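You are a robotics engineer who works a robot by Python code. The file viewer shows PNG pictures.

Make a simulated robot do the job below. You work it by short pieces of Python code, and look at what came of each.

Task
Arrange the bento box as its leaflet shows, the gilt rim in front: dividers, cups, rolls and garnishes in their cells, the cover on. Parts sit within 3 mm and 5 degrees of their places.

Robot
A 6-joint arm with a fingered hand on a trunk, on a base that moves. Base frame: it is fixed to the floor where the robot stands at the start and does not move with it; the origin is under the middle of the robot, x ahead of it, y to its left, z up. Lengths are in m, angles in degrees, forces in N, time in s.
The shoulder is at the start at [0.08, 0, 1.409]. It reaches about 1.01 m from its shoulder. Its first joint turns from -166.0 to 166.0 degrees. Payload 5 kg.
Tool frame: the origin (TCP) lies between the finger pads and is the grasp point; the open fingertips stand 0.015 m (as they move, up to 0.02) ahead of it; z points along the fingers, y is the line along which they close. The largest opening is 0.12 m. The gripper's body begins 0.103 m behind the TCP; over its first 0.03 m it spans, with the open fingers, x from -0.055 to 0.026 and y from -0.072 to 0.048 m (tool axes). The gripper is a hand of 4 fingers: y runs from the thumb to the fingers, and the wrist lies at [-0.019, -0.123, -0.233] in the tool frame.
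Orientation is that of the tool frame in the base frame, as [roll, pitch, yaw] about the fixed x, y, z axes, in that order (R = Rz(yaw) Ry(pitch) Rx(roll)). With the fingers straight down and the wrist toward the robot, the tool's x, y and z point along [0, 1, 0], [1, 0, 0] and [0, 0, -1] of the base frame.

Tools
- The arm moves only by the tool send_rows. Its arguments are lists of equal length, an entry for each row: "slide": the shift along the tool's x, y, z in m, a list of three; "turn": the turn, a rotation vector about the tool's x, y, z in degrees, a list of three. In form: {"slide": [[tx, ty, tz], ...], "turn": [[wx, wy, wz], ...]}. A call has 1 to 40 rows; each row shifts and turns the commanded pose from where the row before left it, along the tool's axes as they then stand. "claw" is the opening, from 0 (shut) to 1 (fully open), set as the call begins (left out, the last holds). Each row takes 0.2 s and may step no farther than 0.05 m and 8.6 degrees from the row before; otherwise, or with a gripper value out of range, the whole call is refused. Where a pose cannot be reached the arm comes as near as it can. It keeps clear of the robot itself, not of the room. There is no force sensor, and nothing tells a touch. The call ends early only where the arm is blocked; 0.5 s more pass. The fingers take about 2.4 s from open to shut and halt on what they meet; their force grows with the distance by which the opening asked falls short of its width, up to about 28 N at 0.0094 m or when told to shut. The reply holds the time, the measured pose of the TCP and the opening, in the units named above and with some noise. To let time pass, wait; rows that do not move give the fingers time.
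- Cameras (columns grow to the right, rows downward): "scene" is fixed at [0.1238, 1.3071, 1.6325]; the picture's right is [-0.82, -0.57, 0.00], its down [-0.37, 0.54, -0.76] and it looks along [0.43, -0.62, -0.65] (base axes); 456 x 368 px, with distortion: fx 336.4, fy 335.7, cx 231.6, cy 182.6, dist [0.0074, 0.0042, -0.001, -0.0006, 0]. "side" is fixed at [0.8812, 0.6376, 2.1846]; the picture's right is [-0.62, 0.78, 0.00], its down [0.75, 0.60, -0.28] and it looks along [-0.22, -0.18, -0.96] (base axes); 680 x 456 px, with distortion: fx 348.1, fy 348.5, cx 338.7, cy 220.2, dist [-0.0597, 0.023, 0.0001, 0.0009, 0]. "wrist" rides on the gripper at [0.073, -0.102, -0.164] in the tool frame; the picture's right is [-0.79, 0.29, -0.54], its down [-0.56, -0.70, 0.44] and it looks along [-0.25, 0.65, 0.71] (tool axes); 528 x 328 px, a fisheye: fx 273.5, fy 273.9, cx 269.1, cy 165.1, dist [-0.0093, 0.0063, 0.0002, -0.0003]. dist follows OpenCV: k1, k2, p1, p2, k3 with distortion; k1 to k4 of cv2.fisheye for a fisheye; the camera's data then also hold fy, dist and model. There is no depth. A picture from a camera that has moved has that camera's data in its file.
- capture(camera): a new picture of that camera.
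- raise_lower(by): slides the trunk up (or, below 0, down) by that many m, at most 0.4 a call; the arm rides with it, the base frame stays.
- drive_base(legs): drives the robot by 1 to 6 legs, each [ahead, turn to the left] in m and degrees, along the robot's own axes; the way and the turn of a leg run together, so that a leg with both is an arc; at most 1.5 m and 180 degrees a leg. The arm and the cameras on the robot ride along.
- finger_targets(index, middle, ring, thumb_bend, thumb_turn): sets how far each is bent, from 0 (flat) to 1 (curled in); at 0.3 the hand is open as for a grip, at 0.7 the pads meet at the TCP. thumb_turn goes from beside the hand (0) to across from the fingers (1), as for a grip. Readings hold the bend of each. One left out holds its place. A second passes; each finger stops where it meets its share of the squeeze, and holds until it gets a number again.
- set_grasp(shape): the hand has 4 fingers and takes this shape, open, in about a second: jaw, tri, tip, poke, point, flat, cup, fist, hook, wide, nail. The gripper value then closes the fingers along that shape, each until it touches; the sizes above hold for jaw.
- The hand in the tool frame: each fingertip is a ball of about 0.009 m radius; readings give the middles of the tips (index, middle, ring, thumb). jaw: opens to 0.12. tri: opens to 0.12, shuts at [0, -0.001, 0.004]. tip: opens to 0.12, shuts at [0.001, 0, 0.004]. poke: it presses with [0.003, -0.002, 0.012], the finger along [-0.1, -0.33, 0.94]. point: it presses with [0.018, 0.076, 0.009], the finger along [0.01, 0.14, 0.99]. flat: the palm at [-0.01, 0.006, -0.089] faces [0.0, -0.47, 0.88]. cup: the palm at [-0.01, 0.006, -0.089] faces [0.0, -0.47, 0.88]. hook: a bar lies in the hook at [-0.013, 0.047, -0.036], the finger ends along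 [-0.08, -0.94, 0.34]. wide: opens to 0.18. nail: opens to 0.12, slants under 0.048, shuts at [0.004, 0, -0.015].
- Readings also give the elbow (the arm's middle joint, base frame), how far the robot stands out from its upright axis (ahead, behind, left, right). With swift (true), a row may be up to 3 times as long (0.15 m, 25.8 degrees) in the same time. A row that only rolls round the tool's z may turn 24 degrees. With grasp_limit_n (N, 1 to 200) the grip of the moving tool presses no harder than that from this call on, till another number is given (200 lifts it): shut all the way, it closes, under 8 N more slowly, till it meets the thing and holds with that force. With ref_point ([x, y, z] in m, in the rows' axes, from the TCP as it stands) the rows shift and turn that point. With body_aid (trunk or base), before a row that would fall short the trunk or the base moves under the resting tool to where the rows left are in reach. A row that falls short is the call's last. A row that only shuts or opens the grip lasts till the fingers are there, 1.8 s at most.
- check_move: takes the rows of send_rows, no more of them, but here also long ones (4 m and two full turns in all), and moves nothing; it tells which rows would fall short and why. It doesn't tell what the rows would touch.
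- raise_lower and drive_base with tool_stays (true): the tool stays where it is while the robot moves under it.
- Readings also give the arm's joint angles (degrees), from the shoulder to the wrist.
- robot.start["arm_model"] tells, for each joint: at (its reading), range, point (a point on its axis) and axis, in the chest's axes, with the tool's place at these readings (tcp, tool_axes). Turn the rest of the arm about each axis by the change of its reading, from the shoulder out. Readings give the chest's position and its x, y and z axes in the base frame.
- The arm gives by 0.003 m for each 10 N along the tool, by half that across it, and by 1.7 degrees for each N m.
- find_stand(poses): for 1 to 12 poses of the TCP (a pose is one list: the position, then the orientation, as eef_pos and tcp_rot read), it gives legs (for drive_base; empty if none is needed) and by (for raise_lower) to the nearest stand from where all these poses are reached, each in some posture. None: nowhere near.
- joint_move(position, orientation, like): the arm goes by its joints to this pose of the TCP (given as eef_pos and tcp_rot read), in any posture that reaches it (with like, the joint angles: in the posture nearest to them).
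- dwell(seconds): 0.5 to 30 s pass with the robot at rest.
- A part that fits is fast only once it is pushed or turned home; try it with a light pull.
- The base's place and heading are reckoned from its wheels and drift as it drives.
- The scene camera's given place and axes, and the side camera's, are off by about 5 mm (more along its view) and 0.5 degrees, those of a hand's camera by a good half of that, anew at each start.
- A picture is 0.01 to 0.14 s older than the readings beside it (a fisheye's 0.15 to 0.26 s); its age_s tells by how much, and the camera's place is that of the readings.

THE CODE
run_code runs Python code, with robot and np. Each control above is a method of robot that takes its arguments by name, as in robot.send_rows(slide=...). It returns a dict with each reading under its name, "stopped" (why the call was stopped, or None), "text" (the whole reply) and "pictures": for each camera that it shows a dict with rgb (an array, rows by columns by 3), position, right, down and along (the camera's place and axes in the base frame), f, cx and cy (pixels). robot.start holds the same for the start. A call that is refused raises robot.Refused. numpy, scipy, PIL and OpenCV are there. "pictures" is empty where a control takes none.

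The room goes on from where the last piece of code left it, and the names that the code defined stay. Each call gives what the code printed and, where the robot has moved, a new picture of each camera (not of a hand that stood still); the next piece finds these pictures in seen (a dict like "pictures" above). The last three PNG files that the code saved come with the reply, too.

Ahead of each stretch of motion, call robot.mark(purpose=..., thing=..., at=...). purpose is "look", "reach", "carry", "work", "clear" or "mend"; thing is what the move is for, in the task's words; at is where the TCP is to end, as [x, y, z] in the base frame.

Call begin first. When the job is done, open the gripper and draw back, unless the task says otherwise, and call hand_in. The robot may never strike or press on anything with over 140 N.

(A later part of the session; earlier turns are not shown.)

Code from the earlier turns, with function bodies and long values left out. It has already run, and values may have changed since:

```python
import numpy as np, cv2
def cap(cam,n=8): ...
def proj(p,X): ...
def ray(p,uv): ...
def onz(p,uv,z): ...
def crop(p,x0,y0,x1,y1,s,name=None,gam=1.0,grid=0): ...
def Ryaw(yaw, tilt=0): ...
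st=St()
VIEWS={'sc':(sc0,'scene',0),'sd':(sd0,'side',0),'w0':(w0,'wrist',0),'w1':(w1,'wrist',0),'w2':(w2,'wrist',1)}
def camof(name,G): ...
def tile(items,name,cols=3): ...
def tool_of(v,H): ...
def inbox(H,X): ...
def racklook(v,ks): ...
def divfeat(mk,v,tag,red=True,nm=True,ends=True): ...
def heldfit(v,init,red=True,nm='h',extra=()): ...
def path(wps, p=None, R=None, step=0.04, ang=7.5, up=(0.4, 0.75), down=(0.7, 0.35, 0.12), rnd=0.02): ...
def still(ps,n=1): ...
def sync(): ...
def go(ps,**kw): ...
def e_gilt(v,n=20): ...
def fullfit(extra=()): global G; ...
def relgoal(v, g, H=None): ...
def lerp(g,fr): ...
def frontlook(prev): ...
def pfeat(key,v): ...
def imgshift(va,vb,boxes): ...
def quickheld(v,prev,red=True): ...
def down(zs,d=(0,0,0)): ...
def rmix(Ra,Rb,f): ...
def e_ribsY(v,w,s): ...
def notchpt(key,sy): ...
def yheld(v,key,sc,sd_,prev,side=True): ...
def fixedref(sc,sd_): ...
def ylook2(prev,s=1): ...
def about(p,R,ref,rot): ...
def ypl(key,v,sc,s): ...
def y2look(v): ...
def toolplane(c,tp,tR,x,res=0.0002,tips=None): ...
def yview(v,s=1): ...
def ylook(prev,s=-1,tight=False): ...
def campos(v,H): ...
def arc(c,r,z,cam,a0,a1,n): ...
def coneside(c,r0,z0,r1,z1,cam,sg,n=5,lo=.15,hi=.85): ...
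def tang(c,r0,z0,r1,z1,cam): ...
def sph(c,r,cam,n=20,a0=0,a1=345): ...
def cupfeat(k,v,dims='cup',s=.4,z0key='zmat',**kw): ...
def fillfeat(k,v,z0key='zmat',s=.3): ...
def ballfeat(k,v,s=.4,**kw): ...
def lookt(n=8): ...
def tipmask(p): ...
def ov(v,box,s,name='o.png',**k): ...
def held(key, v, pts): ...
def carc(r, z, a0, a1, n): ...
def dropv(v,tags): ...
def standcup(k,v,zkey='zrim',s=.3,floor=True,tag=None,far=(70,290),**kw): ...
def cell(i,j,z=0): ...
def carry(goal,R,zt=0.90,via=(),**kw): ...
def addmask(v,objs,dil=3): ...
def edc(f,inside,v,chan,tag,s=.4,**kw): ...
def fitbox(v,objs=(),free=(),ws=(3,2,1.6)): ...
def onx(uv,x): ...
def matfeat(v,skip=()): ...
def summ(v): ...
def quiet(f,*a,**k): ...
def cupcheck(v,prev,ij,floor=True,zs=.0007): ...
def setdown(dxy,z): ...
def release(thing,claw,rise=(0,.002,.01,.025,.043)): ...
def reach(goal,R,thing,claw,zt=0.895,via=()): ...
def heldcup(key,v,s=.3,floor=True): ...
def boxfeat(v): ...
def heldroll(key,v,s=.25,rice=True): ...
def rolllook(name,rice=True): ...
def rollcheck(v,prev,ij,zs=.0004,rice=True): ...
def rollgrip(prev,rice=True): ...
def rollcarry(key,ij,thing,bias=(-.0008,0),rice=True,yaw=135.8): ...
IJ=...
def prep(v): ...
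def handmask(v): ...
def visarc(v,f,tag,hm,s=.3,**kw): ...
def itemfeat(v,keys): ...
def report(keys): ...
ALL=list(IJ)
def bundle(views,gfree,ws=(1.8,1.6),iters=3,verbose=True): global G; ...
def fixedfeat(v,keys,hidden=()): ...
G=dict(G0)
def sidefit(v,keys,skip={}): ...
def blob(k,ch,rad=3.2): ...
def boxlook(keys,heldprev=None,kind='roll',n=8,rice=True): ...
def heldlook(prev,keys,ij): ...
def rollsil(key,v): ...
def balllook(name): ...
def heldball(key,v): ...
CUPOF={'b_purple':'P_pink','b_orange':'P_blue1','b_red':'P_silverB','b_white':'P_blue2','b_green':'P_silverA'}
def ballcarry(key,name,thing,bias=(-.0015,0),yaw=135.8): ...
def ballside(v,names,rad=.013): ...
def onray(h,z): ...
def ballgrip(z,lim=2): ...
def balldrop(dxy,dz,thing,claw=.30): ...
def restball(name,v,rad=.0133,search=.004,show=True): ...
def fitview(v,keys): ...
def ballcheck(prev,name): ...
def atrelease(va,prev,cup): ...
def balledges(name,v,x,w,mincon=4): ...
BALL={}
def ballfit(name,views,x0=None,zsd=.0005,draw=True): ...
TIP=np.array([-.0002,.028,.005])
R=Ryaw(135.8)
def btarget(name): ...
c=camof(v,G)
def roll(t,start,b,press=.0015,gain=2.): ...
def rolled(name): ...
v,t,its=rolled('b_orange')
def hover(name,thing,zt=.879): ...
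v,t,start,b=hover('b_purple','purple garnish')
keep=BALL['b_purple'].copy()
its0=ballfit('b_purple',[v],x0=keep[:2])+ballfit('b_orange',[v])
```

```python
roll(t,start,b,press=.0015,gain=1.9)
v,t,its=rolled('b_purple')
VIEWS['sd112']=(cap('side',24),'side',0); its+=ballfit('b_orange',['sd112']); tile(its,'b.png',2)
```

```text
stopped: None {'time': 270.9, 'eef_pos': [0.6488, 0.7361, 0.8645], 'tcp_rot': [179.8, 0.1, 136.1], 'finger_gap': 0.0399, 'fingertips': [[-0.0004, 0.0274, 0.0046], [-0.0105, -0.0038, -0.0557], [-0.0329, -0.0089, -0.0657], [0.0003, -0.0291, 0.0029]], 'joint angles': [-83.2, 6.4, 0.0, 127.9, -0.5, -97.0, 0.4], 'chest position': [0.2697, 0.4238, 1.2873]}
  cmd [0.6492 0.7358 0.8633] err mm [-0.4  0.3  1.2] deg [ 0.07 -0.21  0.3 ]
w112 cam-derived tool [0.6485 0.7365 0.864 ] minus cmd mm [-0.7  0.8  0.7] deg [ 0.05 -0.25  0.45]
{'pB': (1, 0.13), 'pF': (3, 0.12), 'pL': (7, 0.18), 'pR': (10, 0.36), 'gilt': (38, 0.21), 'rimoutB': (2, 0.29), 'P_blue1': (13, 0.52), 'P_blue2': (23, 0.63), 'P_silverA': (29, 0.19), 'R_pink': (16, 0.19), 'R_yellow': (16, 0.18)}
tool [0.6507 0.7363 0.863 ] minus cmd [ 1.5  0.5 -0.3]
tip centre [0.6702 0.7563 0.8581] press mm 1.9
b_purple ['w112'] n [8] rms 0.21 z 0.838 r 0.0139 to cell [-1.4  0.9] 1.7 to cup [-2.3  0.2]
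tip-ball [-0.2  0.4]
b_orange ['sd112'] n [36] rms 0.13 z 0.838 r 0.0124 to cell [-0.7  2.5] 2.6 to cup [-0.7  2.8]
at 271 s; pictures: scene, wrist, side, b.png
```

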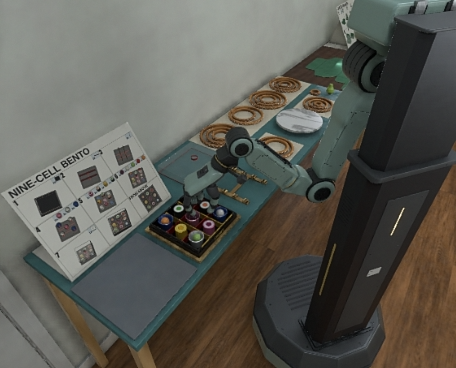

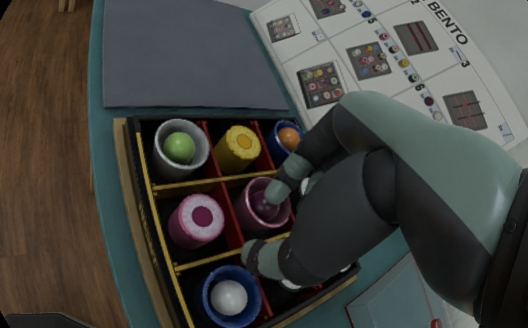

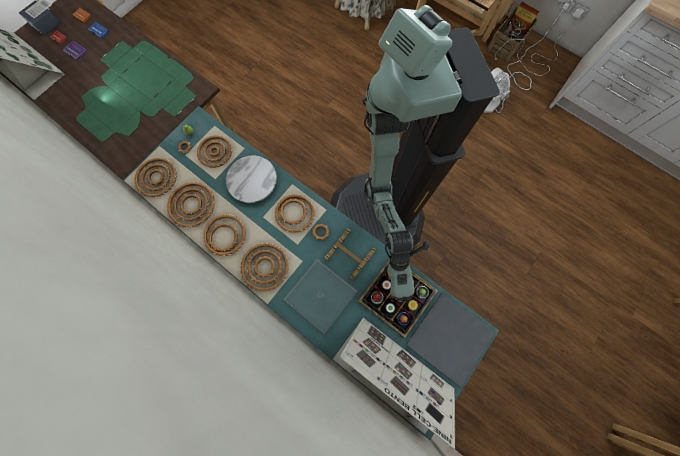

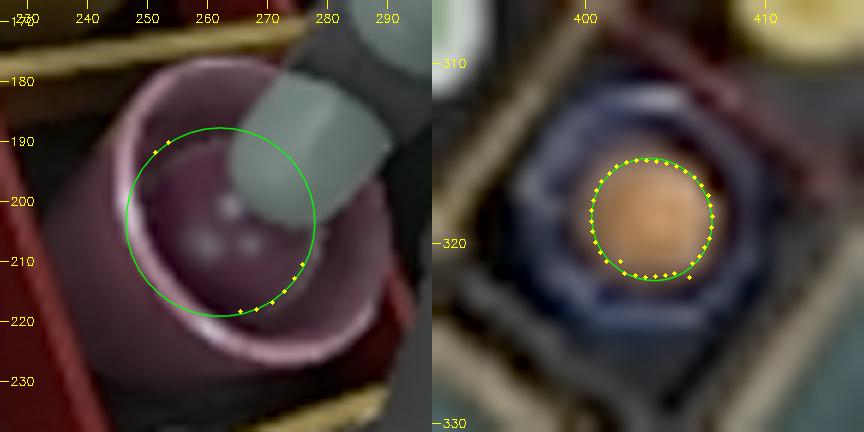

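```python
def highlight(v,u0,rad=3.2):
    img=VIEWS[v][0]['f32'][...,1]; yy,xx=np.mgrid[:328,:528]; u=np.array(u0,float)
    for it in range(6):
        w=np.clip(rad+.5-np.hypot(xx-u[0],yy-u[1]),0,1); a=img*(w>0); pk=a.max(); base=np.median(img[(w>0)&(w<1)]); a=np.clip(img-(base+.3*(pk-base)),0,None)*w
        u=np.array([(a*xx).sum(),(a*yy).sum()])/a.sum()
    return u
def lightdir(v,u,X):
    c=camof(v,G); d=ray(c,u)[0]; o=c['position']-X; tt=-(o@d)-np.sqrt((o@d)**2-o@o+.013**2); n=(o+tt*d)/.013; return d-2*(d@n)*n
def byhigh(v,u,L):
    c=camof(v,G); d=ray(c,u)[0]; n=L-d; n/=np.linalg.norm(n); return onz(c,u,.838+.013*n[2])[0]-.013*n
X0=np.r_[cell(0,0)[:2]+[.0016,.0033],.838]; Ls=[]
for v,u in (('w96',(161,162)),('w98',(153.5,172)),('w109',(222.5,295.7)),('w111',(254.5,202.3))):
    u=highlight(v,u); Ls.append(lightdir(v,u,X0)); print(v,u,Ls[-1])
LP=np.mean(Ls,0); LP/=np.linalg.norm(LP)
for v,u in (('w96',(161,162)),('w98',(153.5,172)),('w109',(222.5,295.7)),('w111',(254.5,202.3)),('w112',(264.3,200.8))):
    print(v,(inbox(G,byhigh(v,highlight(v,u),LP))[:2]*1000).round(1))
for v in ('w110','w111','w112'):
    print(v,[ (k,(tool_of(v,G)[0]-VIEWS[v][0]['cmd'][0]).round(4)) for k in ('true-cmd',)], G['n_'+v][3:].round(2))
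```

```text
w96 [161.1361 161.9202] [-0.3132  0.3129  0.8967]
w98 [153.6161 172.0732] [-0.3169  0.3075  0.8972]
w109 [222.5179 295.9213] [-0.3119  0.3409  0.8869]
w111 [254.7618 202.5615] [-0.3577  0.3151  0.8791]
w96 [1.7 3.2]
w98 [1.7 3.2]
w109 [1.7 3.4]
w111 [1.4 3.2]
w112 [1.8 0.5]
w110 [('true-cmd', array([0.0014, 0.0014, 0.0015]))] [-0.04  0.14  0.01]
w111 [('true-cmd', array([ 0.003 , -0.0016,  0.0002]))] [-0.02 -0.02 -0.08]
w112 [('true-cmd', array([ 0.0015,  0.0005, -0.0003]))] [ 0.07  0.01 -0.12]
at 271 s; pictures: none, as the robot has not moved
```

```python
robot.mark(purpose='mend',thing='purple garnish',at=[float(st.p[0]),float(st.p[1]),float(st.p[2]+.009)])
ps=[(st.p+np.array([dx,dy,z]),st.R) for dx,dy,z in ((-.0005,-.0003,.0003),(-.001,-.0006,.0007),(-.001,-.0006,.0012),(-.001,-.0006,.0018),(-.001,-.0006,.0025),(-.001,-.0006,.0035),(-.001,-.0006,.006),(-.001,-.0006,.009))]
go(still(ps))
v=boxlook([k for k in ALL if k!='P_pink']); its=ballfit('b_purple',[v],x0=cell(0,0)[:2]+[.001,.001])
c=camof(v,G); u=proj(c,BALL['b_purple'][:3])[0]+[0.3,-4.3]; u=highlight(v,u); print(u,(inbox(G,byhigh(v,u,LP))[:2]*1000).round(1))
VIEWS['sd113']=(cap('side',24),'side',0); its+=ballfit('b_orange',['sd113']); tile(its,'b.png',2)
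```

```text
stopped: None {'time': 273.3, 'eef_pos': [0.646, 0.7344, 0.8732], 'tcp_rot': [179.9, 0.1, 136.1], 'finger_gap': 0.0378, 'fingertips': [[0.001, 0.0258, 0.005], [-0.0105, -0.0038, -0.0557], [-0.0329, -0.0089, -0.0657], [0.0003, -0.0291, 0.0029]], 'joint angles': [-83.2, 7.0, 0.0, 129.0, -0.5, -98.9, 0.4], 'chest position': [0.2699, 0.4238, 1.2873]}
  cmd [0.6482 0.7352 0.8723] err mm [-2.2 -0.8  0.9] deg [ 0.   -0.14  0.3 ]
w113 cam-derived tool [0.6478 0.734  0.8715] minus cmd mm [-0.3 -1.1 -0.7] deg [-0.01 -0.11  0.33]
{'pB': (1, 0.17), 'pF': (3, 0.09), 'pL': (7, 0.29), 'pR': (11, 0.3), 'gilt': (40, 0.19), 'P_blue1': (14, 0.21), 'P_blue2': (26, 0.57), 'P_silverA': (29, 0.16), 'R_pink': (16, 0.19), 'R_yellow': (16, 0.26)}
tool [0.6494 0.734  0.8715] minus cmd [ 1.2 -1.2 -0.7]
b_purple ['w113'] n [13] rms 0.28 z 0.838 r 0.012 to cell [-0.3  0.4] 0.5 to cup [-1.1 -0.3]
[259.5631 199.7896] [-0.   0.6]
b_orange ['sd113'] n [36] rms 0.14 z 0.838 r 0.0124 to cell [-0.8  2.4] 2.5 to cup [-0.8  2.7]
at 273 s; pictures: scene, wrist, side, b.png
```

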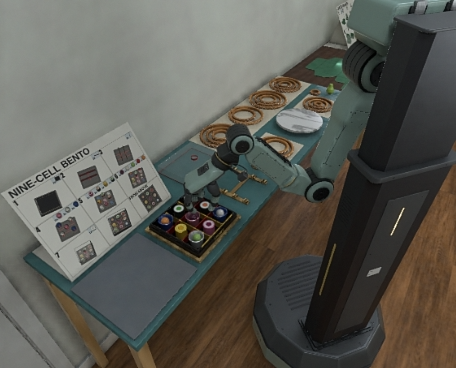

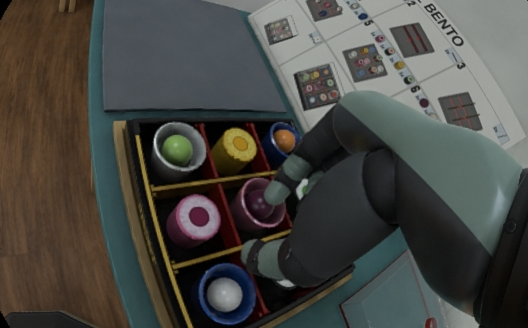

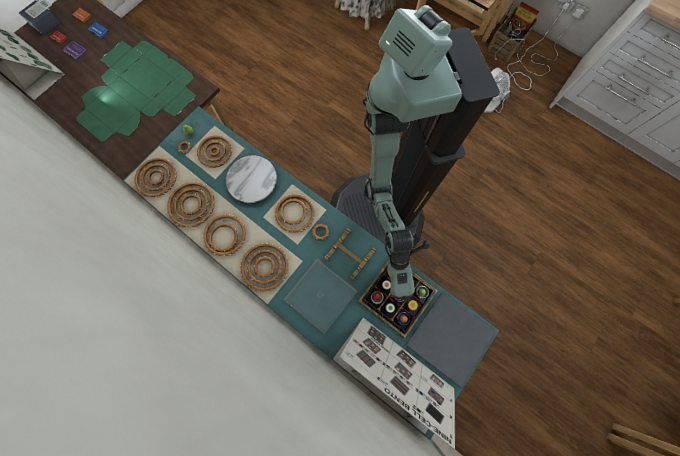

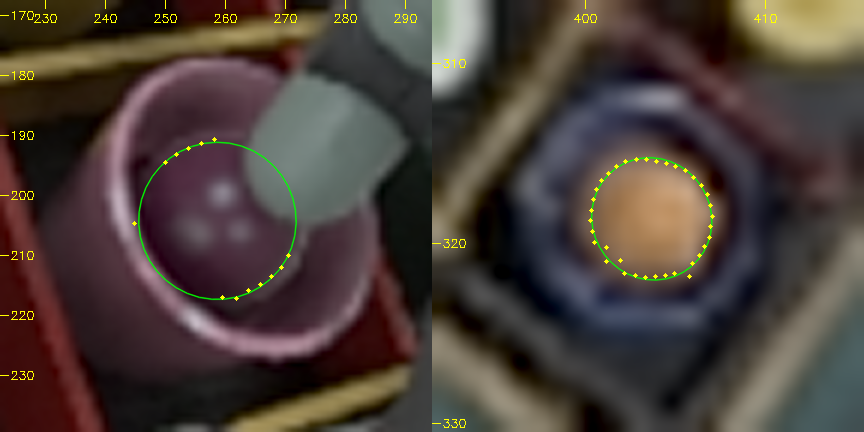

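```python
def hl_pos(v,name,L=None):
    c=camof(v,G); cup=CUPOF[name]; X=np.r_[G[cup],.838]; d=X-c['position']; d/=np.linalg.norm(d); L=LP if L is None else L; n=L-d; n/=np.linalg.norm(n)
    u0=proj(c,X+.013*n)[0]; img=cv2.GaussianBlur(VIEWS[v][0]['f32'][...,2],(0,0),.8); x0,y0=np.round(u0).astype(int); sub=img[y0-4:y0+5,x0-4:x0+5]; j=np.unravel_index(sub.argmax(),sub.shape)
    keep=VIEWS[v][0]['f32']; img=keep[...,2]; yy,xx=np.mgrid[:328,:528]; u=np.array([x0-4+j[1],y0-4+j[0]],float)
    for it in range(6):
        w=np.clip(3.5-np.hypot(xx-u[0],yy-u[1]),0,1); pk=(img*(w>0)).max(); base=np.median(img[(w>0)&(w<1)]); a=np.clip(img-(base+.3*(pk-base)),0,None)*w
        u=np.array([(a*xx).sum(),(a*yy).sum()])/a.sum()
    b=inbox(G,byhigh(v,u,L))[:2]; return ((b-np.array(IJ[cup])*.0624)*1000).round(1)
for v in ('w93','w96','w98','w101','w102','w103','w109','w110','w111','w112','w113'): print(v,hl_pos(v,'b_orange'))
for v in ('w98','w106','w107','w108'): print('red',v,hl_pos(v,'b_red'))
for v in ('w108','w109','w110','w111','w112','w113'): print('green',v,hl_pos(v,'b_green'))
tile(ballfit('b_orange',['w111','w112','w113'],x0=G['P_blue1']+[0,.002]),'b.png',3)
```

```text
w93 [0.1 2.8]
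w96 [-0.   2.2]
w98 [0.  2.2]
w101 [-1.1  1.7]
w102 [-0.6  1.7]
w103 [-0.4  2.1]
w109 [-0.1  2.5]
w110 [ 0.1 -0.7]
w111 [-0.8  1.7]
w112 [-0.7  1.7]
w113 [-0.6  1.7]
red w98 [-2.4 -1.2]
red w106 [-3.3 -0.5]
red w107 [-3.4 -0.6]
red w108 [-3.  -0.7]
green w108 [-1.5 -1. ]
green w109 [-1.4 -1. ]
green w110 [-1.4 -1.1]
green w111 [-1.5 -1.1]
green w112 [-1.5 -1.2]
green w113 [-1.6 -1.1]
b_orange ['w111', 'w112', 'w113'] n [13, 11, 11] rms 0.37 z 0.8381 r 0.0135 to cell [-0.7  1.5] 1.6 to cup [-0.7  1.7]
at 273 s; pictures: b.png
```

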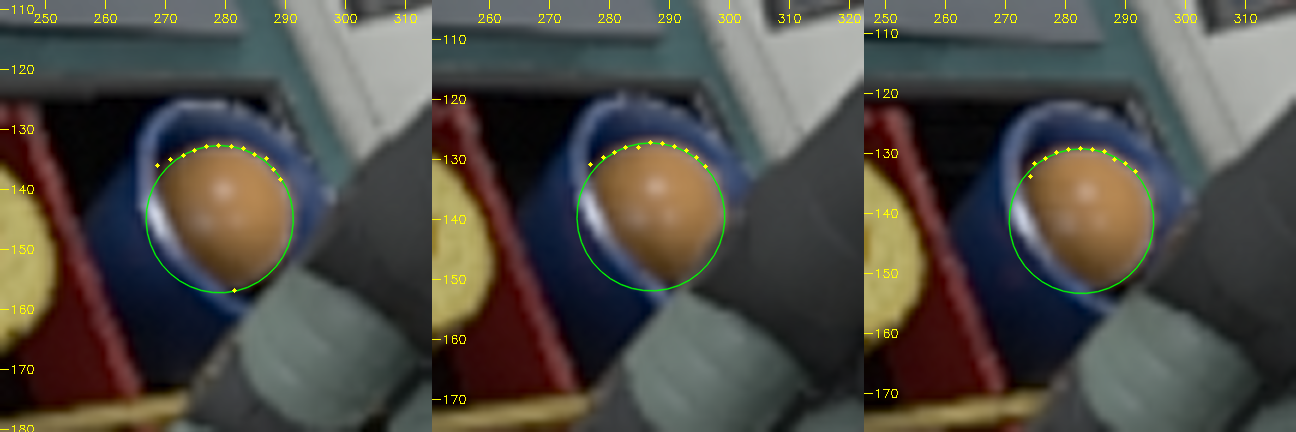

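```python
BALL['b_red']=np.r_[cell(1,-1)[:2]+[-.0019,-.0014],.838,.013]
b=np.array([.0015,.0013]); start=BALL['b_red'][:2]-b/2
goal=np.r_[start-(R@TIP)[:2]+[-.0022,.0003],.872]
robot.mark(purpose='mend',thing='red garnish',at=[float(goal[0]),float(goal[1]),.864])
go(still(path([((st.p+goal)/2+[0,0,.008],R),(goal,R)],step=.028,rnd=.02,up=(.3,.7),down=(.6,.3,.12))))
v=boxlook([k for k in ALL if k!='P_silverB']); tp,tR=tool_of(v,G); t=tp+tR@TIP
print('tip centre',t,'minus start mm',((t[:2]-start)*1000).round(1),'gap mm',((t[2]-.009-.851)*1000).round(1))
its=[]
for k in ('b_red','b_orange','b_purple','b_green','b_white'):
    its+=ballfit(k,[v]); print('   highlight',hl_pos(v,k))
tile(its,'b.png',3)
```

```text
stopped: None {'time': 275.1, 'eef_pos': [0.7098, 0.6722, 0.8715], 'tcp_rot': [-179.9, 0.1, 136.1], 'finger_gap': 0.0378, 'fingertips': [[0.001, 0.0258, 0.005], [-0.0105, -0.0038, -0.0557], [-0.0329, -0.0089, -0.0657], [0.0003, -0.0291, 0.0029]], 'joint angles': [-68.9, 7.9, 0.0, 127.5, 8.2, -99.1, -9.7], 'chest position': [0.2699, 0.4238, 1.2873]}
  cmd [0.7106 0.6716 0.872 ] err mm [-0.8  0.6 -0.5] deg [-0.14 -0.    0.3 ]
w114 cam-derived tool [0.7082 0.6722 0.8707] minus cmd mm [-2.4  0.5 -1.3] deg [ 0.09 -0.03  0.36]
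{'pB': (5, 0.13), 'pF': (17, 0.09), 'pL': (4, 0.09), 'pR': (11, 0.18), 'gilt': (40, 0.17), 'rimoutB': (11, 0.09), 'P_blue1': (29, 0.56), 'P_pink': (27, 0.53), 'P_blue2': (26, 0.58), 'P_silverA': (29, 0.17), 'R_green': (16, 0.21), 'R_pink': (16, 0.2), 'R_yellow': (16, 0.16), 'R_salmon': (16, 0.23)}
tool [0.7104 0.6722 0.8711] minus cmd [-0.2  0.6 -0.9]
tip centre [0.7299 0.6923 0.8661] minus start mm [-2.6  1. ] gap mm 6.1
b_red ['w114'] n [17] rms 0.32 z 0.838 r 0.0128 to cell [-1.9 -1.4] 2.4 to cup [-0.  -0.7]
   highlight [-2.8 -1.1]
b_orange ['w114'] n [24] rms 0.28 z 0.838 r 0.0133 to cell [-0.  2.] 2.0 to cup [-0.   2.3]
   highlight [-0.6  1.7]
b_purple ['w114'] n [27] rms 0.34 z 0.838 r 0.0123 to cell [0.4 0. ] 0.4 to cup [-0.5 -0.7]
   highlight [0.3 0.5]
b_green ['w114'] n [26] rms 0.2 z 0.838 r 0.013 to cell [-1.3 -0.9] 1.6 to cup [-1.1 -0.7]
   highlight [-1.4 -1.1]
b_white ['w114'] n [36] rms 0.09 z 0.838 r 0.0135 to cell [ 0.5 -1. ] 1.1 to cup [ 0.1 -0.5]
   highlight [ 0.3 -0.7]
at 275 s; pictures: scene, wrist, side, b.png
```

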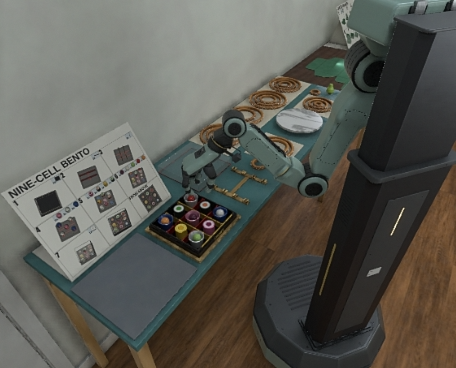

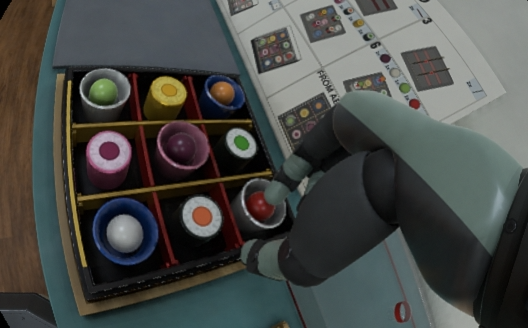

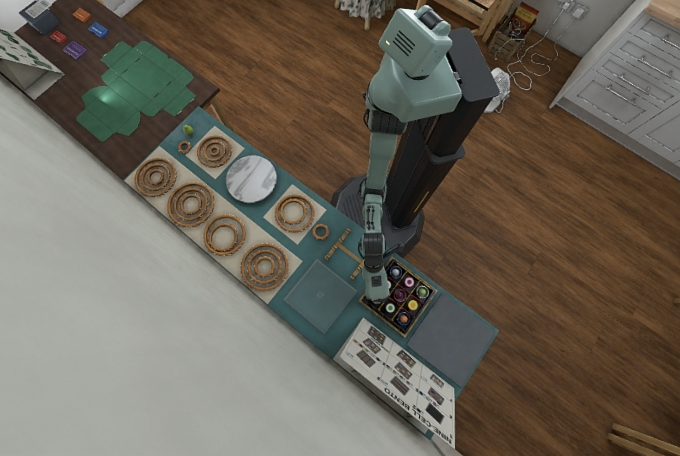

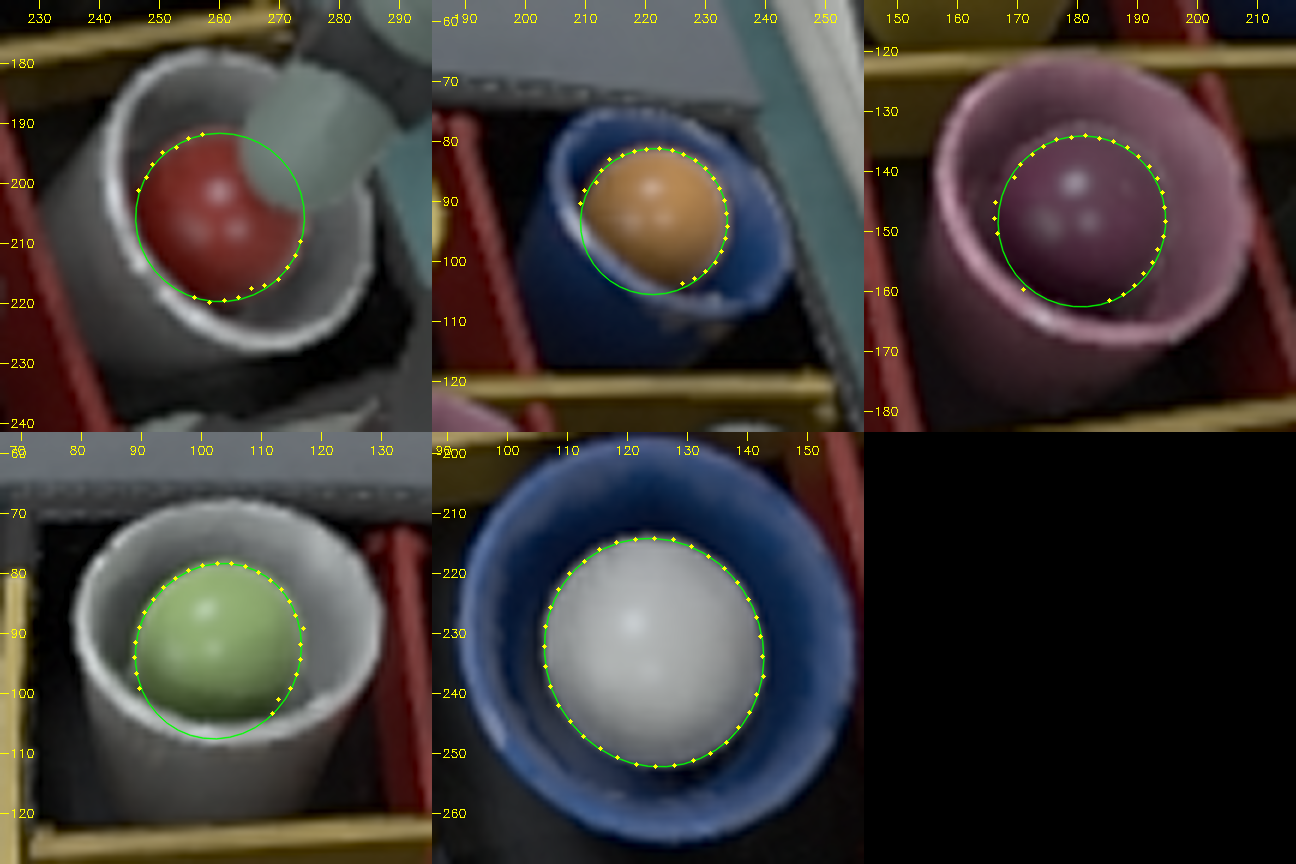

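```python
import inspect
robot.mark(purpose='mend',thing='red garnish',at=[0.7145,0.673,0.8645])
roll(t,start,b,press=.0015,gain=1.9)
print(st.p, st.r['eef_pos'])
v,t2,its=rolled('b_red')
print(BALL['b_red'], btarget('b_red'))
```

```text
stopped: None {'time': 276.5, 'eef_pos': [0.7146, 0.6725, 0.8647], 'tcp_rot': [-179.9, 0.1, 136.1], 'finger_gap': 0.0388, 'fingertips': [[0.001, 0.0267, 0.0045], [-0.0105, -0.0038, -0.0557], [-0.0329, -0.0089, -0.0657], [0.0003, -0.0291, 0.0029]], 'joint angles': [-68.6, 7.9, 0.0, 126.1, 8.3, -97.7, -10.1], 'chest position': [0.2699, 0.4239, 1.2872]}
  cmd [0.716  0.673  0.8644] err mm [-1.4 -0.5  0.3] deg [-0.14 -0.    0.3 ]
[0.716  0.673  0.8644] [0.7146, 0.6725, 0.8647]
w115 cam-derived tool [0.7162 0.6727 0.8633] minus cmd mm [ 0.2 -0.3 -1.1] deg [-0.04 -0.11  0.47]
{'pB': (6, 0.07), 'pF': (15, 0.16), 'pL': (4, 0.12), 'pR': (13, 0.23), 'gilt': (40, 0.21), 'rimoutB': (12, 0.2), 'P_blue1': (25, 0.31), 'P_pink': (27, 0.37), 'P_blue2': (27, 0.63), 'P_silverA': (29, 0.18), 'R_green': (16, 0.18), 'R_pink': (16, 0.19), 'R_yellow': (16, 0.15), 'R_salmon': (16, 0.16)}
tool [0.7163 0.6732 0.8635] minus cmd [ 0.3  0.1 -0.9]
tip centre [0.7358 0.6932 0.8585] press mm 1.5
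b_red ['w115'] n [18] rms 0.38 z 0.838 r 0.0129 to cell [-2.1 -1.4] 2.5 to cup [-0.2 -0.7]
tip-ball [2.8 1.3]
[0.733  0.692  0.838  0.0129] [0.7341 0.693 ]
at 277 s; pictures: scene, wrist, side
```

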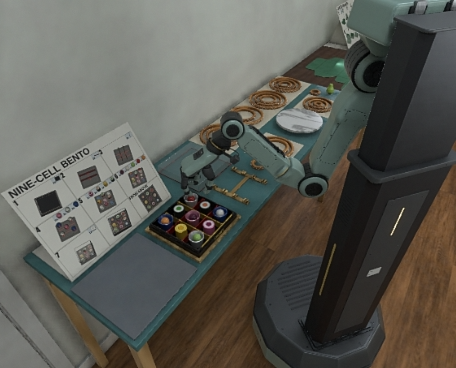

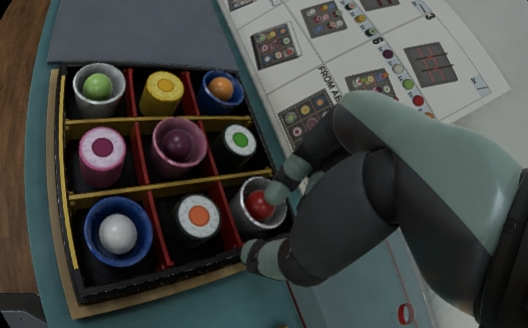

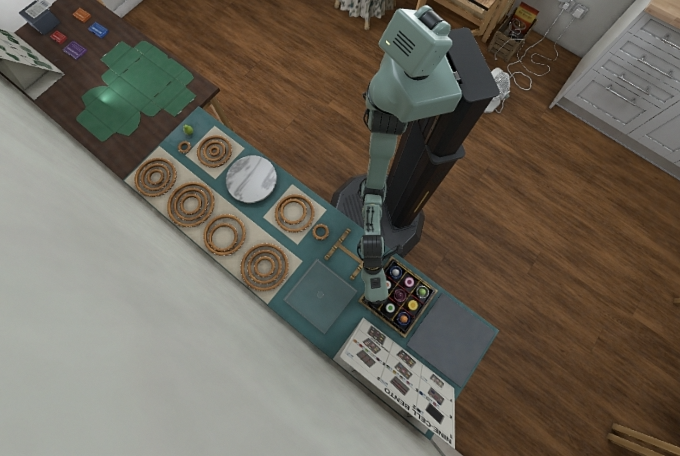

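```python
a=VIEWS['w114'][0]; c=VIEWS['w115'][0]
crop(a,220,160,300,250,9,'a.png'); crop(c,220,160,300,250,9,'b.png')
print(hl_pos('w114','b_red'), hl_pos('w115','b_red'))
```

```text
[-2.8 -1.1] [-2.6 -1.1]
at 277 s; pictures: a.png, b.png
```

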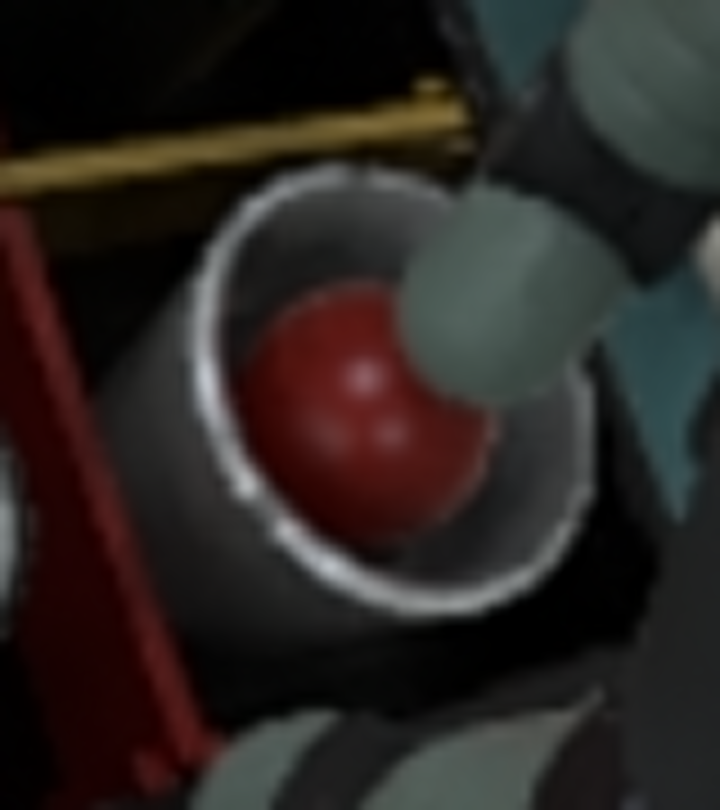

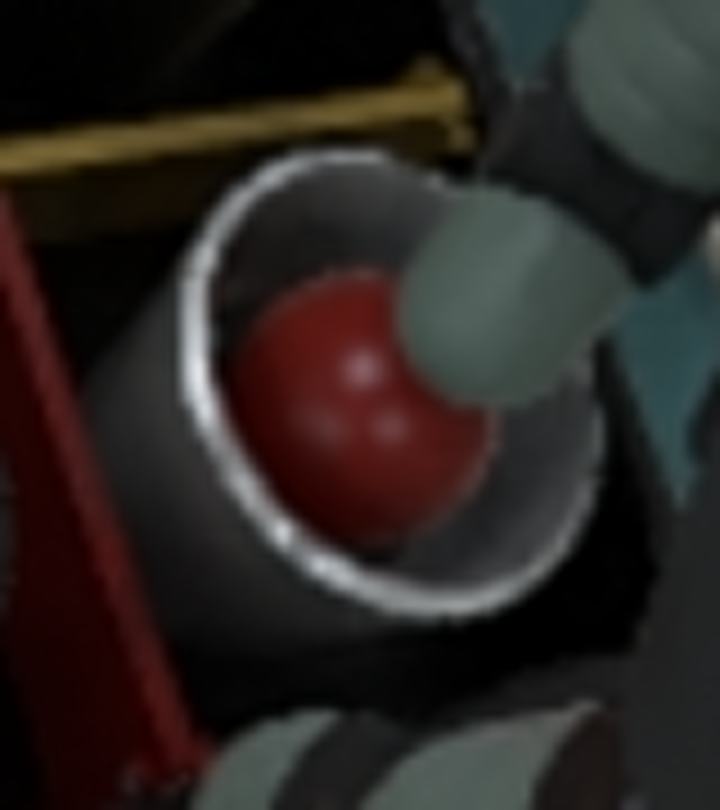

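```python
ps=[(st.p+np.array(d)/1000,st.R) for d in ((.8,.4,-.3),(1.7,.9,-.5),(2.2,1.2,-.6))]
go(still(ps))
v,t2,its=rolled('b_red')
print(hl_pos(v,'b_red'))
crop(VIEWS[v][0],220,160,300,250,9,'b.png');
```

```text
stopped: None {'time': 277.4, 'eef_pos': [0.7161, 0.6732, 0.8654], 'tcp_rot': [-179.9, 0.1, 136.1], 'finger_gap': 0.0389, 'fingertips': [[0.001, 0.0267, 0.0045], [-0.0105, -0.0038, -0.0557], [-0.0329, -0.0089, -0.0657], [0.0003, -0.0291, 0.0029]], 'joint angles': [-68.6, 8.1, 0.0, 125.7, 8.3, -97.5, -10.1], 'chest position': [0.27, 0.4239, 1.2873]}
  cmd [0.7182 0.6742 0.8638] err mm [-2.1 -1.   1.6] deg [-0.14 -0.    0.3 ]
w116 cam-derived tool [0.7171 0.6738 0.8636] minus cmd mm [-1.1 -0.4 -0.3] deg [-0.02 -0.08  0.31]
{'pB': (6, 0.05), 'pF': (17, 0.07), 'pL': (4, 0.33), 'pR': (11, 0.23), 'gilt': (40, 0.2), 'rimoutB': (11, 0.11), 'P_blue1': (27, 0.22), 'P_pink': (27, 0.45), 'P_blue2': (28, 0.6), 'P_silverA': (29, 0.16), 'R_green': (16, 0.18), 'R_pink': (16, 0.16), 'R_yellow': (16, 0.14), 'R_salmon': (16, 0.2)}
tool [0.7187 0.6735 0.8635] minus cmd [ 0.4 -0.7 -0.3]
tip centre [0.7382 0.6936 0.8586] press mm 1.4
b_red ['w116'] n [19] rms 0.41 z 0.838 r 0.0129 to cell [-1.8 -1.4] 2.3 to cup [ 0.1 -0.7]
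tip-ball [5.  1.6]
[-2.5 -1.2]
at 277 s; pictures: scene, wrist, side, b.png
```

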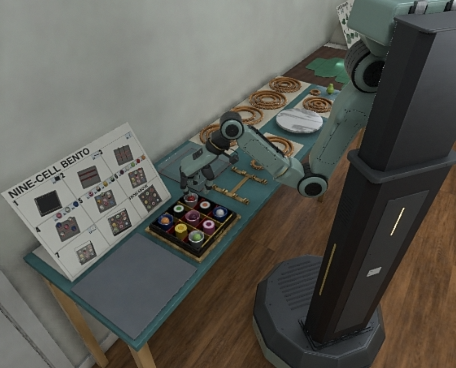

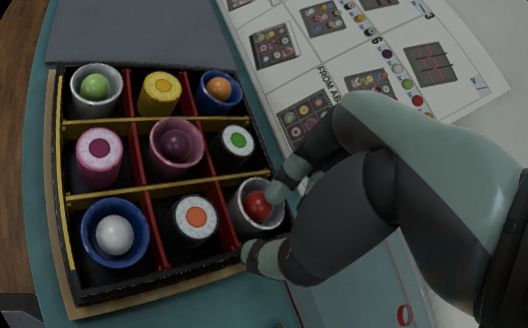

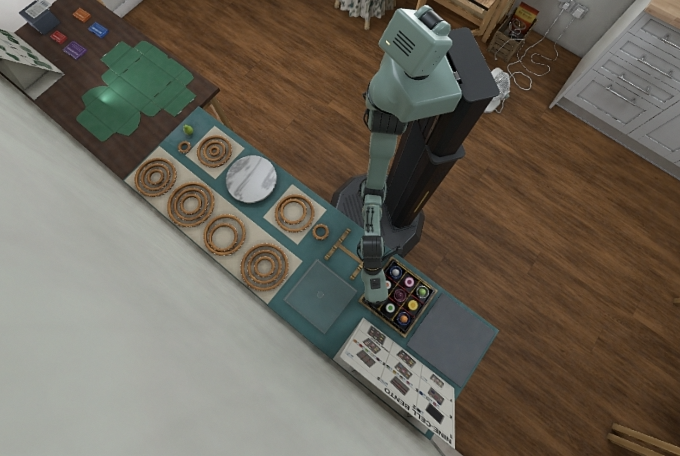

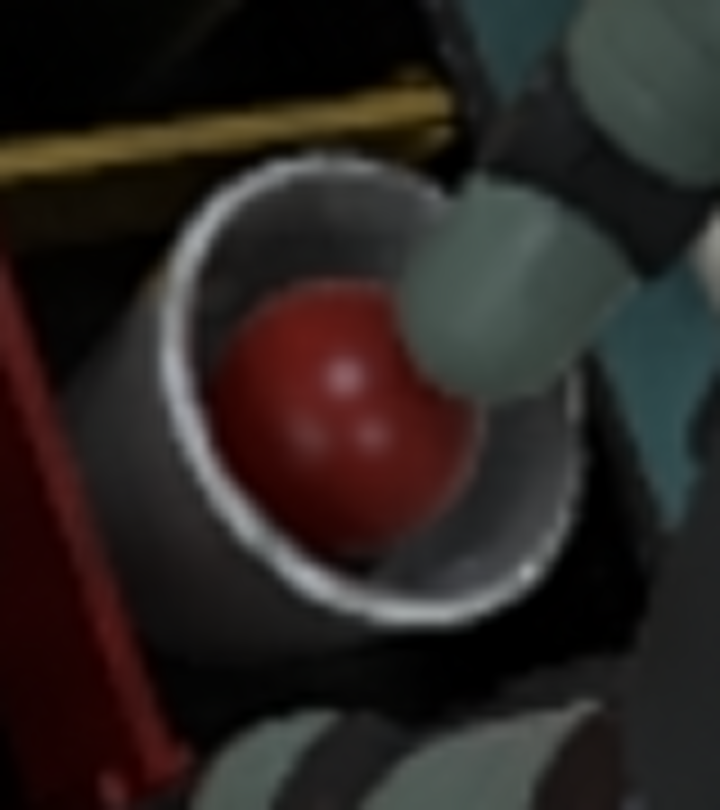

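```python
ps=[(st.p+np.array(d)/1000,st.R) for d in ((0,0,-.7),(.4,.7,-1.1),(1.,1.6,-1.2))]
go(still(ps))
v,t2,its=rolled('b_red')
print(hl_pos(v,'b_red'))
crop(VIEWS[v][0],220,160,300,250,9,'b.png');
```

```text
stopped: None {'time': 278.4, 'eef_pos': [0.7183, 0.6757, 0.8628], 'tcp_rot': [-179.9, 0.1, 136.1], 'finger_gap': 0.0389, 'fingertips': [[0.001, 0.0267, 0.0045], [-0.0105, -0.0038, -0.0557], [-0.0329, -0.0089, -0.0657], [0.0003, -0.0291, 0.0029]], 'joint angles': [-68.7, 8.4, 0.0, 125.1, 8.3, -97.2, -10.1], 'chest position': [0.2699, 0.4238, 1.2873]}
  cmd [0.7192 0.6758 0.8626] err mm [-0.9 -0.1  0.2] deg [-0.14 -0.    0.3 ]
w117 cam-derived tool [0.7203 0.6753 0.8614] minus cmd mm [ 1.1 -0.6 -1.3] deg [ 0.04 -0.07  0.34]
{'pB': (6, 0.17), 'pF': (16, 0.07), 'pL': (6, 0.12), 'pR': (13, 0.3), 'gilt': (40, 0.23), 'rimoutB': (13, 0.18), 'P_blue1': (29, 0.41), 'P_pink': (28, 0.51), 'P_blue2': (28, 0.65), 'P_silverA': (29, 0.16), 'R_green': (16, 0.2), 'R_pink': (16, 0.17), 'R_yellow': (16, 0.26), 'R_salmon': (16, 0.21)}
tool [0.7204 0.6751 0.8627] minus cmd [ 1.2 -0.7  0.1]
tip centre [0.74   0.6952 0.8577] press mm 2.3
b_red ['w117'] n [22] rms 0.49 z 0.838 r 0.0127 to cell [-1.9 -1.4] 2.4 to cup [-0.1 -0.7]
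tip-ball [6.9 3.2]
[-2.4 -1.2]
at 278 s; pictures: scene, wrist, side, b.png
```

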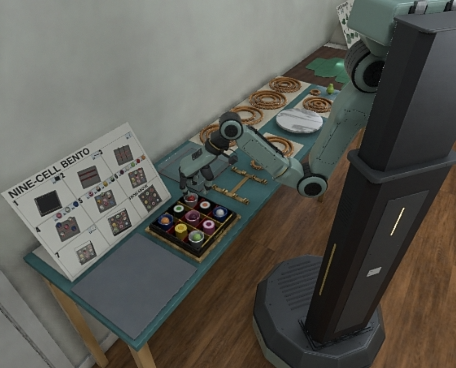

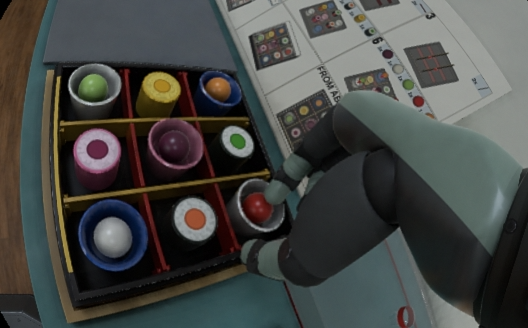

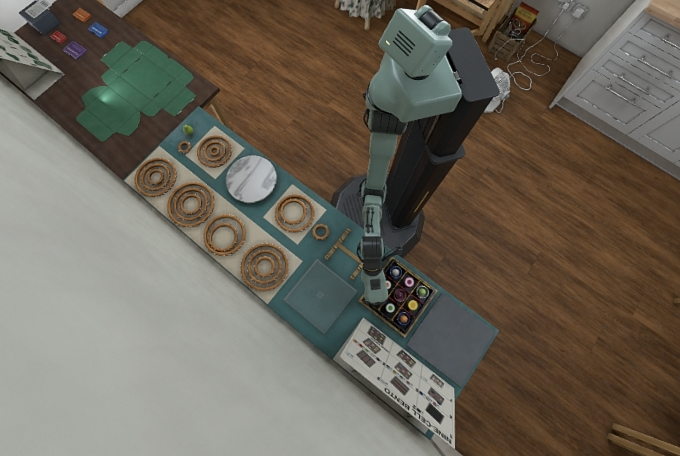

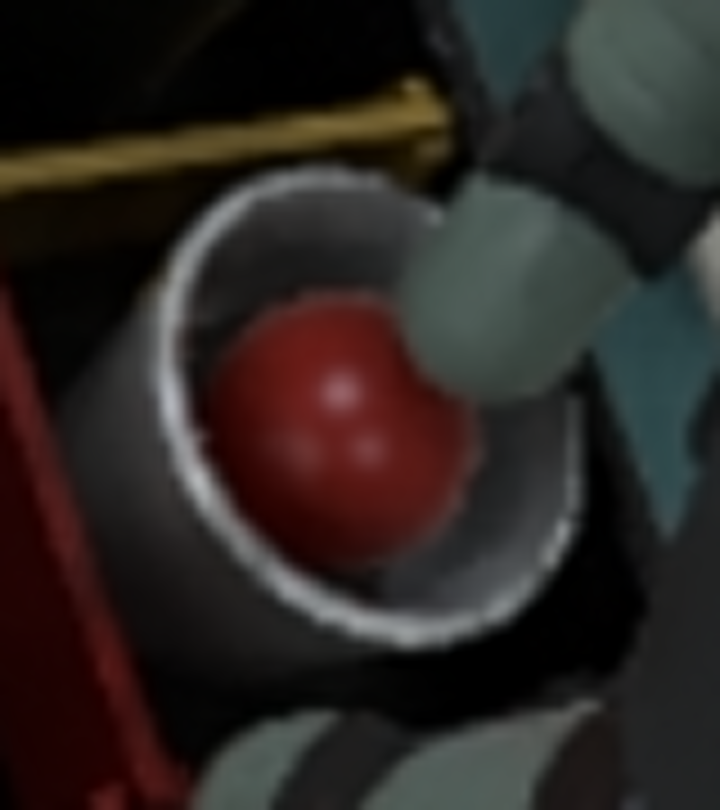

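```python
robot.mark(purpose='mend',thing='red garnish',at=[0.7115,0.672,0.863])
d=np.r_[BALL['b_red'][:2]+[-.0007,-.0005]-t2[:2],0]*0.95
ps=[(st.p+d*a+[0,0,z/1000],st.R) for a,z in ((0,2.),(.45,3.6),(.95,3.6),(1,2.2),(1,1.0),(1,.3))]
go(still(ps))
v,t2,its=rolled('b_red')
print(hl_pos(v,'b_red'), st.r['bend'])
crop(VIEWS[v][0],220,160,300,250,9,'b.png');
```

```text
stopped: None {'time': 279.9, 'eef_pos': [0.7103, 0.6724, 0.8655], 'tcp_rot': [-180.0, 0.1, 136.1], 'finger_gap': 0.039, 'fingertips': [[0.0009, 0.0274, 0.0037], [-0.0105, -0.0038, -0.0557], [-0.0329, -0.0089, -0.0657], [0.0003, -0.0291, 0.0029]], 'joint angles': [-69.0, 7.4, 0.0, 126.7, 8.1, -97.6, -9.8], 'chest position': [0.2698, 0.4238, 1.2873]}
  cmd [0.712  0.6724 0.8629] err mm [-1.7  0.   2.6] deg [-0.07 -0.07  0.3 ]
w118 cam-derived tool [0.7118 0.6727 0.8635] minus cmd mm [-0.2  0.3  0.6] deg [-0.07 -0.24  0.35]
{'pB': (6, 0.15), 'pF': (15, 0.09), 'pL': (4, 0.07), 'pR': (13, 0.25), 'gilt': (40, 0.19), 'rimoutB': (10, 0.14), 'P_blue1': (27, 0.52), 'P_pink': (28, 0.52), 'P_blue2': (25, 0.55), 'P_silverA': (29, 0.13), 'R_green': (16, 0.22), 'R_pink': (16, 0.19), 'R_yellow': (16, 0.23), 'R_salmon': (16, 0.18)}
tool [0.7127 0.6728 0.8637] minus cmd [0.6 0.5 0.7]
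tip centre [0.7322 0.6929 0.8587] press mm 1.3
b_red ['w118'] n [17] rms 0.25 z 0.838 r 0.0129 to cell [-1.8 -1.3] 2.2 to cup [ 0.1 -0.6]
tip-ball [-1.   0.9]
[12.6  4.1] [0.58, 0.93, 0.95, 0.57, 1.0]
at 280 s; pictures: scene, wrist, side, b.png
```

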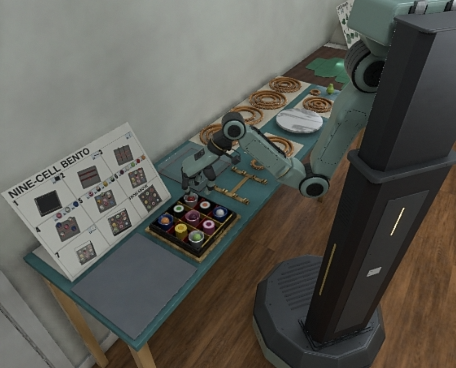

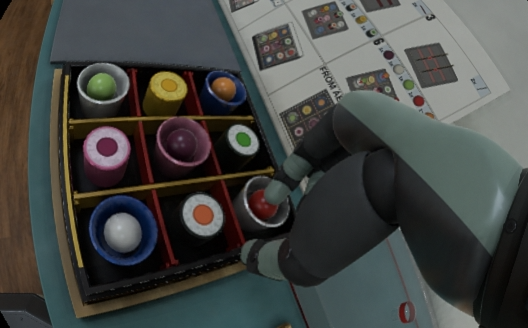

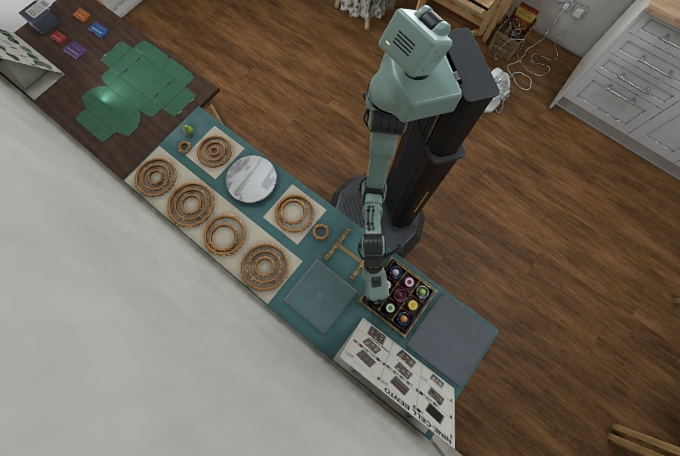

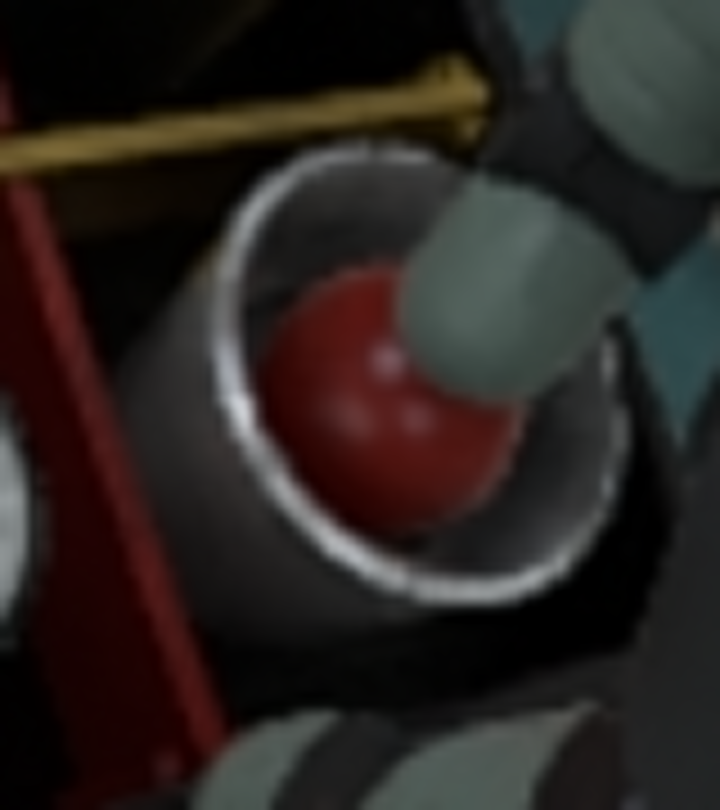

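```python
ps=[(st.p+np.array(d)/1000,st.R) for d in ((.8,.5,-.1),(1.9,1.25,-.2),(2.7,1.8,-.3))]
go(still(ps))
v,t2,its=rolled('b_red')
crop(VIEWS[v][0],220,160,300,250,9,'b.png');
```

```text
stopped: None {'time': 281.2, 'eef_pos': [0.7148, 0.6742, 0.8648], 'tcp_rot': [179.7, 0.1, 136.1], 'finger_gap': 0.0386, 'fingertips': [[-0.0005, 0.0276, 0.0044], [-0.0105, -0.0038, -0.0557], [-0.0329, -0.0089, -0.0657], [0.0003, -0.0291, 0.0029]], 'joint angles': [-68.9, 7.7, 0.0, 126.1, 8.2, -97.2, -9.9], 'chest position': [0.2694, 0.4236, 1.2873]}
  cmd [0.7147 0.6742 0.8626] err mm [0.1 0.  2.2] deg [ 0.15 -0.28  0.3 ]
w119 cam-derived tool [0.7155 0.6743 0.8613] minus cmd mm [ 0.8  0.1 -1.3] deg [ 0.02 -0.15  0.37]
{'pB': (5, 0.08), 'pF': (18, 0.06), 'pL': (4, 0.16), 'pR': (13, 0.22), 'gilt': (40, 0.22), 'rimoutB': (12, 0.17), 'P_blue1': (28, 0.29), 'P_pink': (28, 0.5), 'P_blue2': (29, 0.64), 'P_silverA': (29, 0.16), 'R_green': (16, 0.14), 'R_pink': (16, 0.2), 'R_yellow': (16, 0.18), 'R_salmon': (16, 0.17)}
tool [0.7164 0.6746 0.8638] minus cmd [1.6 0.4 1.1]
tip centre [0.7359 0.6947 0.8589] press mm 1.1
b_red ['w119'] n [26] rms 0.31 z 0.838 r 0.0129 to cell [ 0.8 -0.9] 1.2 to cup [ 2.7 -0.1]
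tip-ball [0.1 2.1]
at 282 s; pictures: scene, wrist, side, b.png
```

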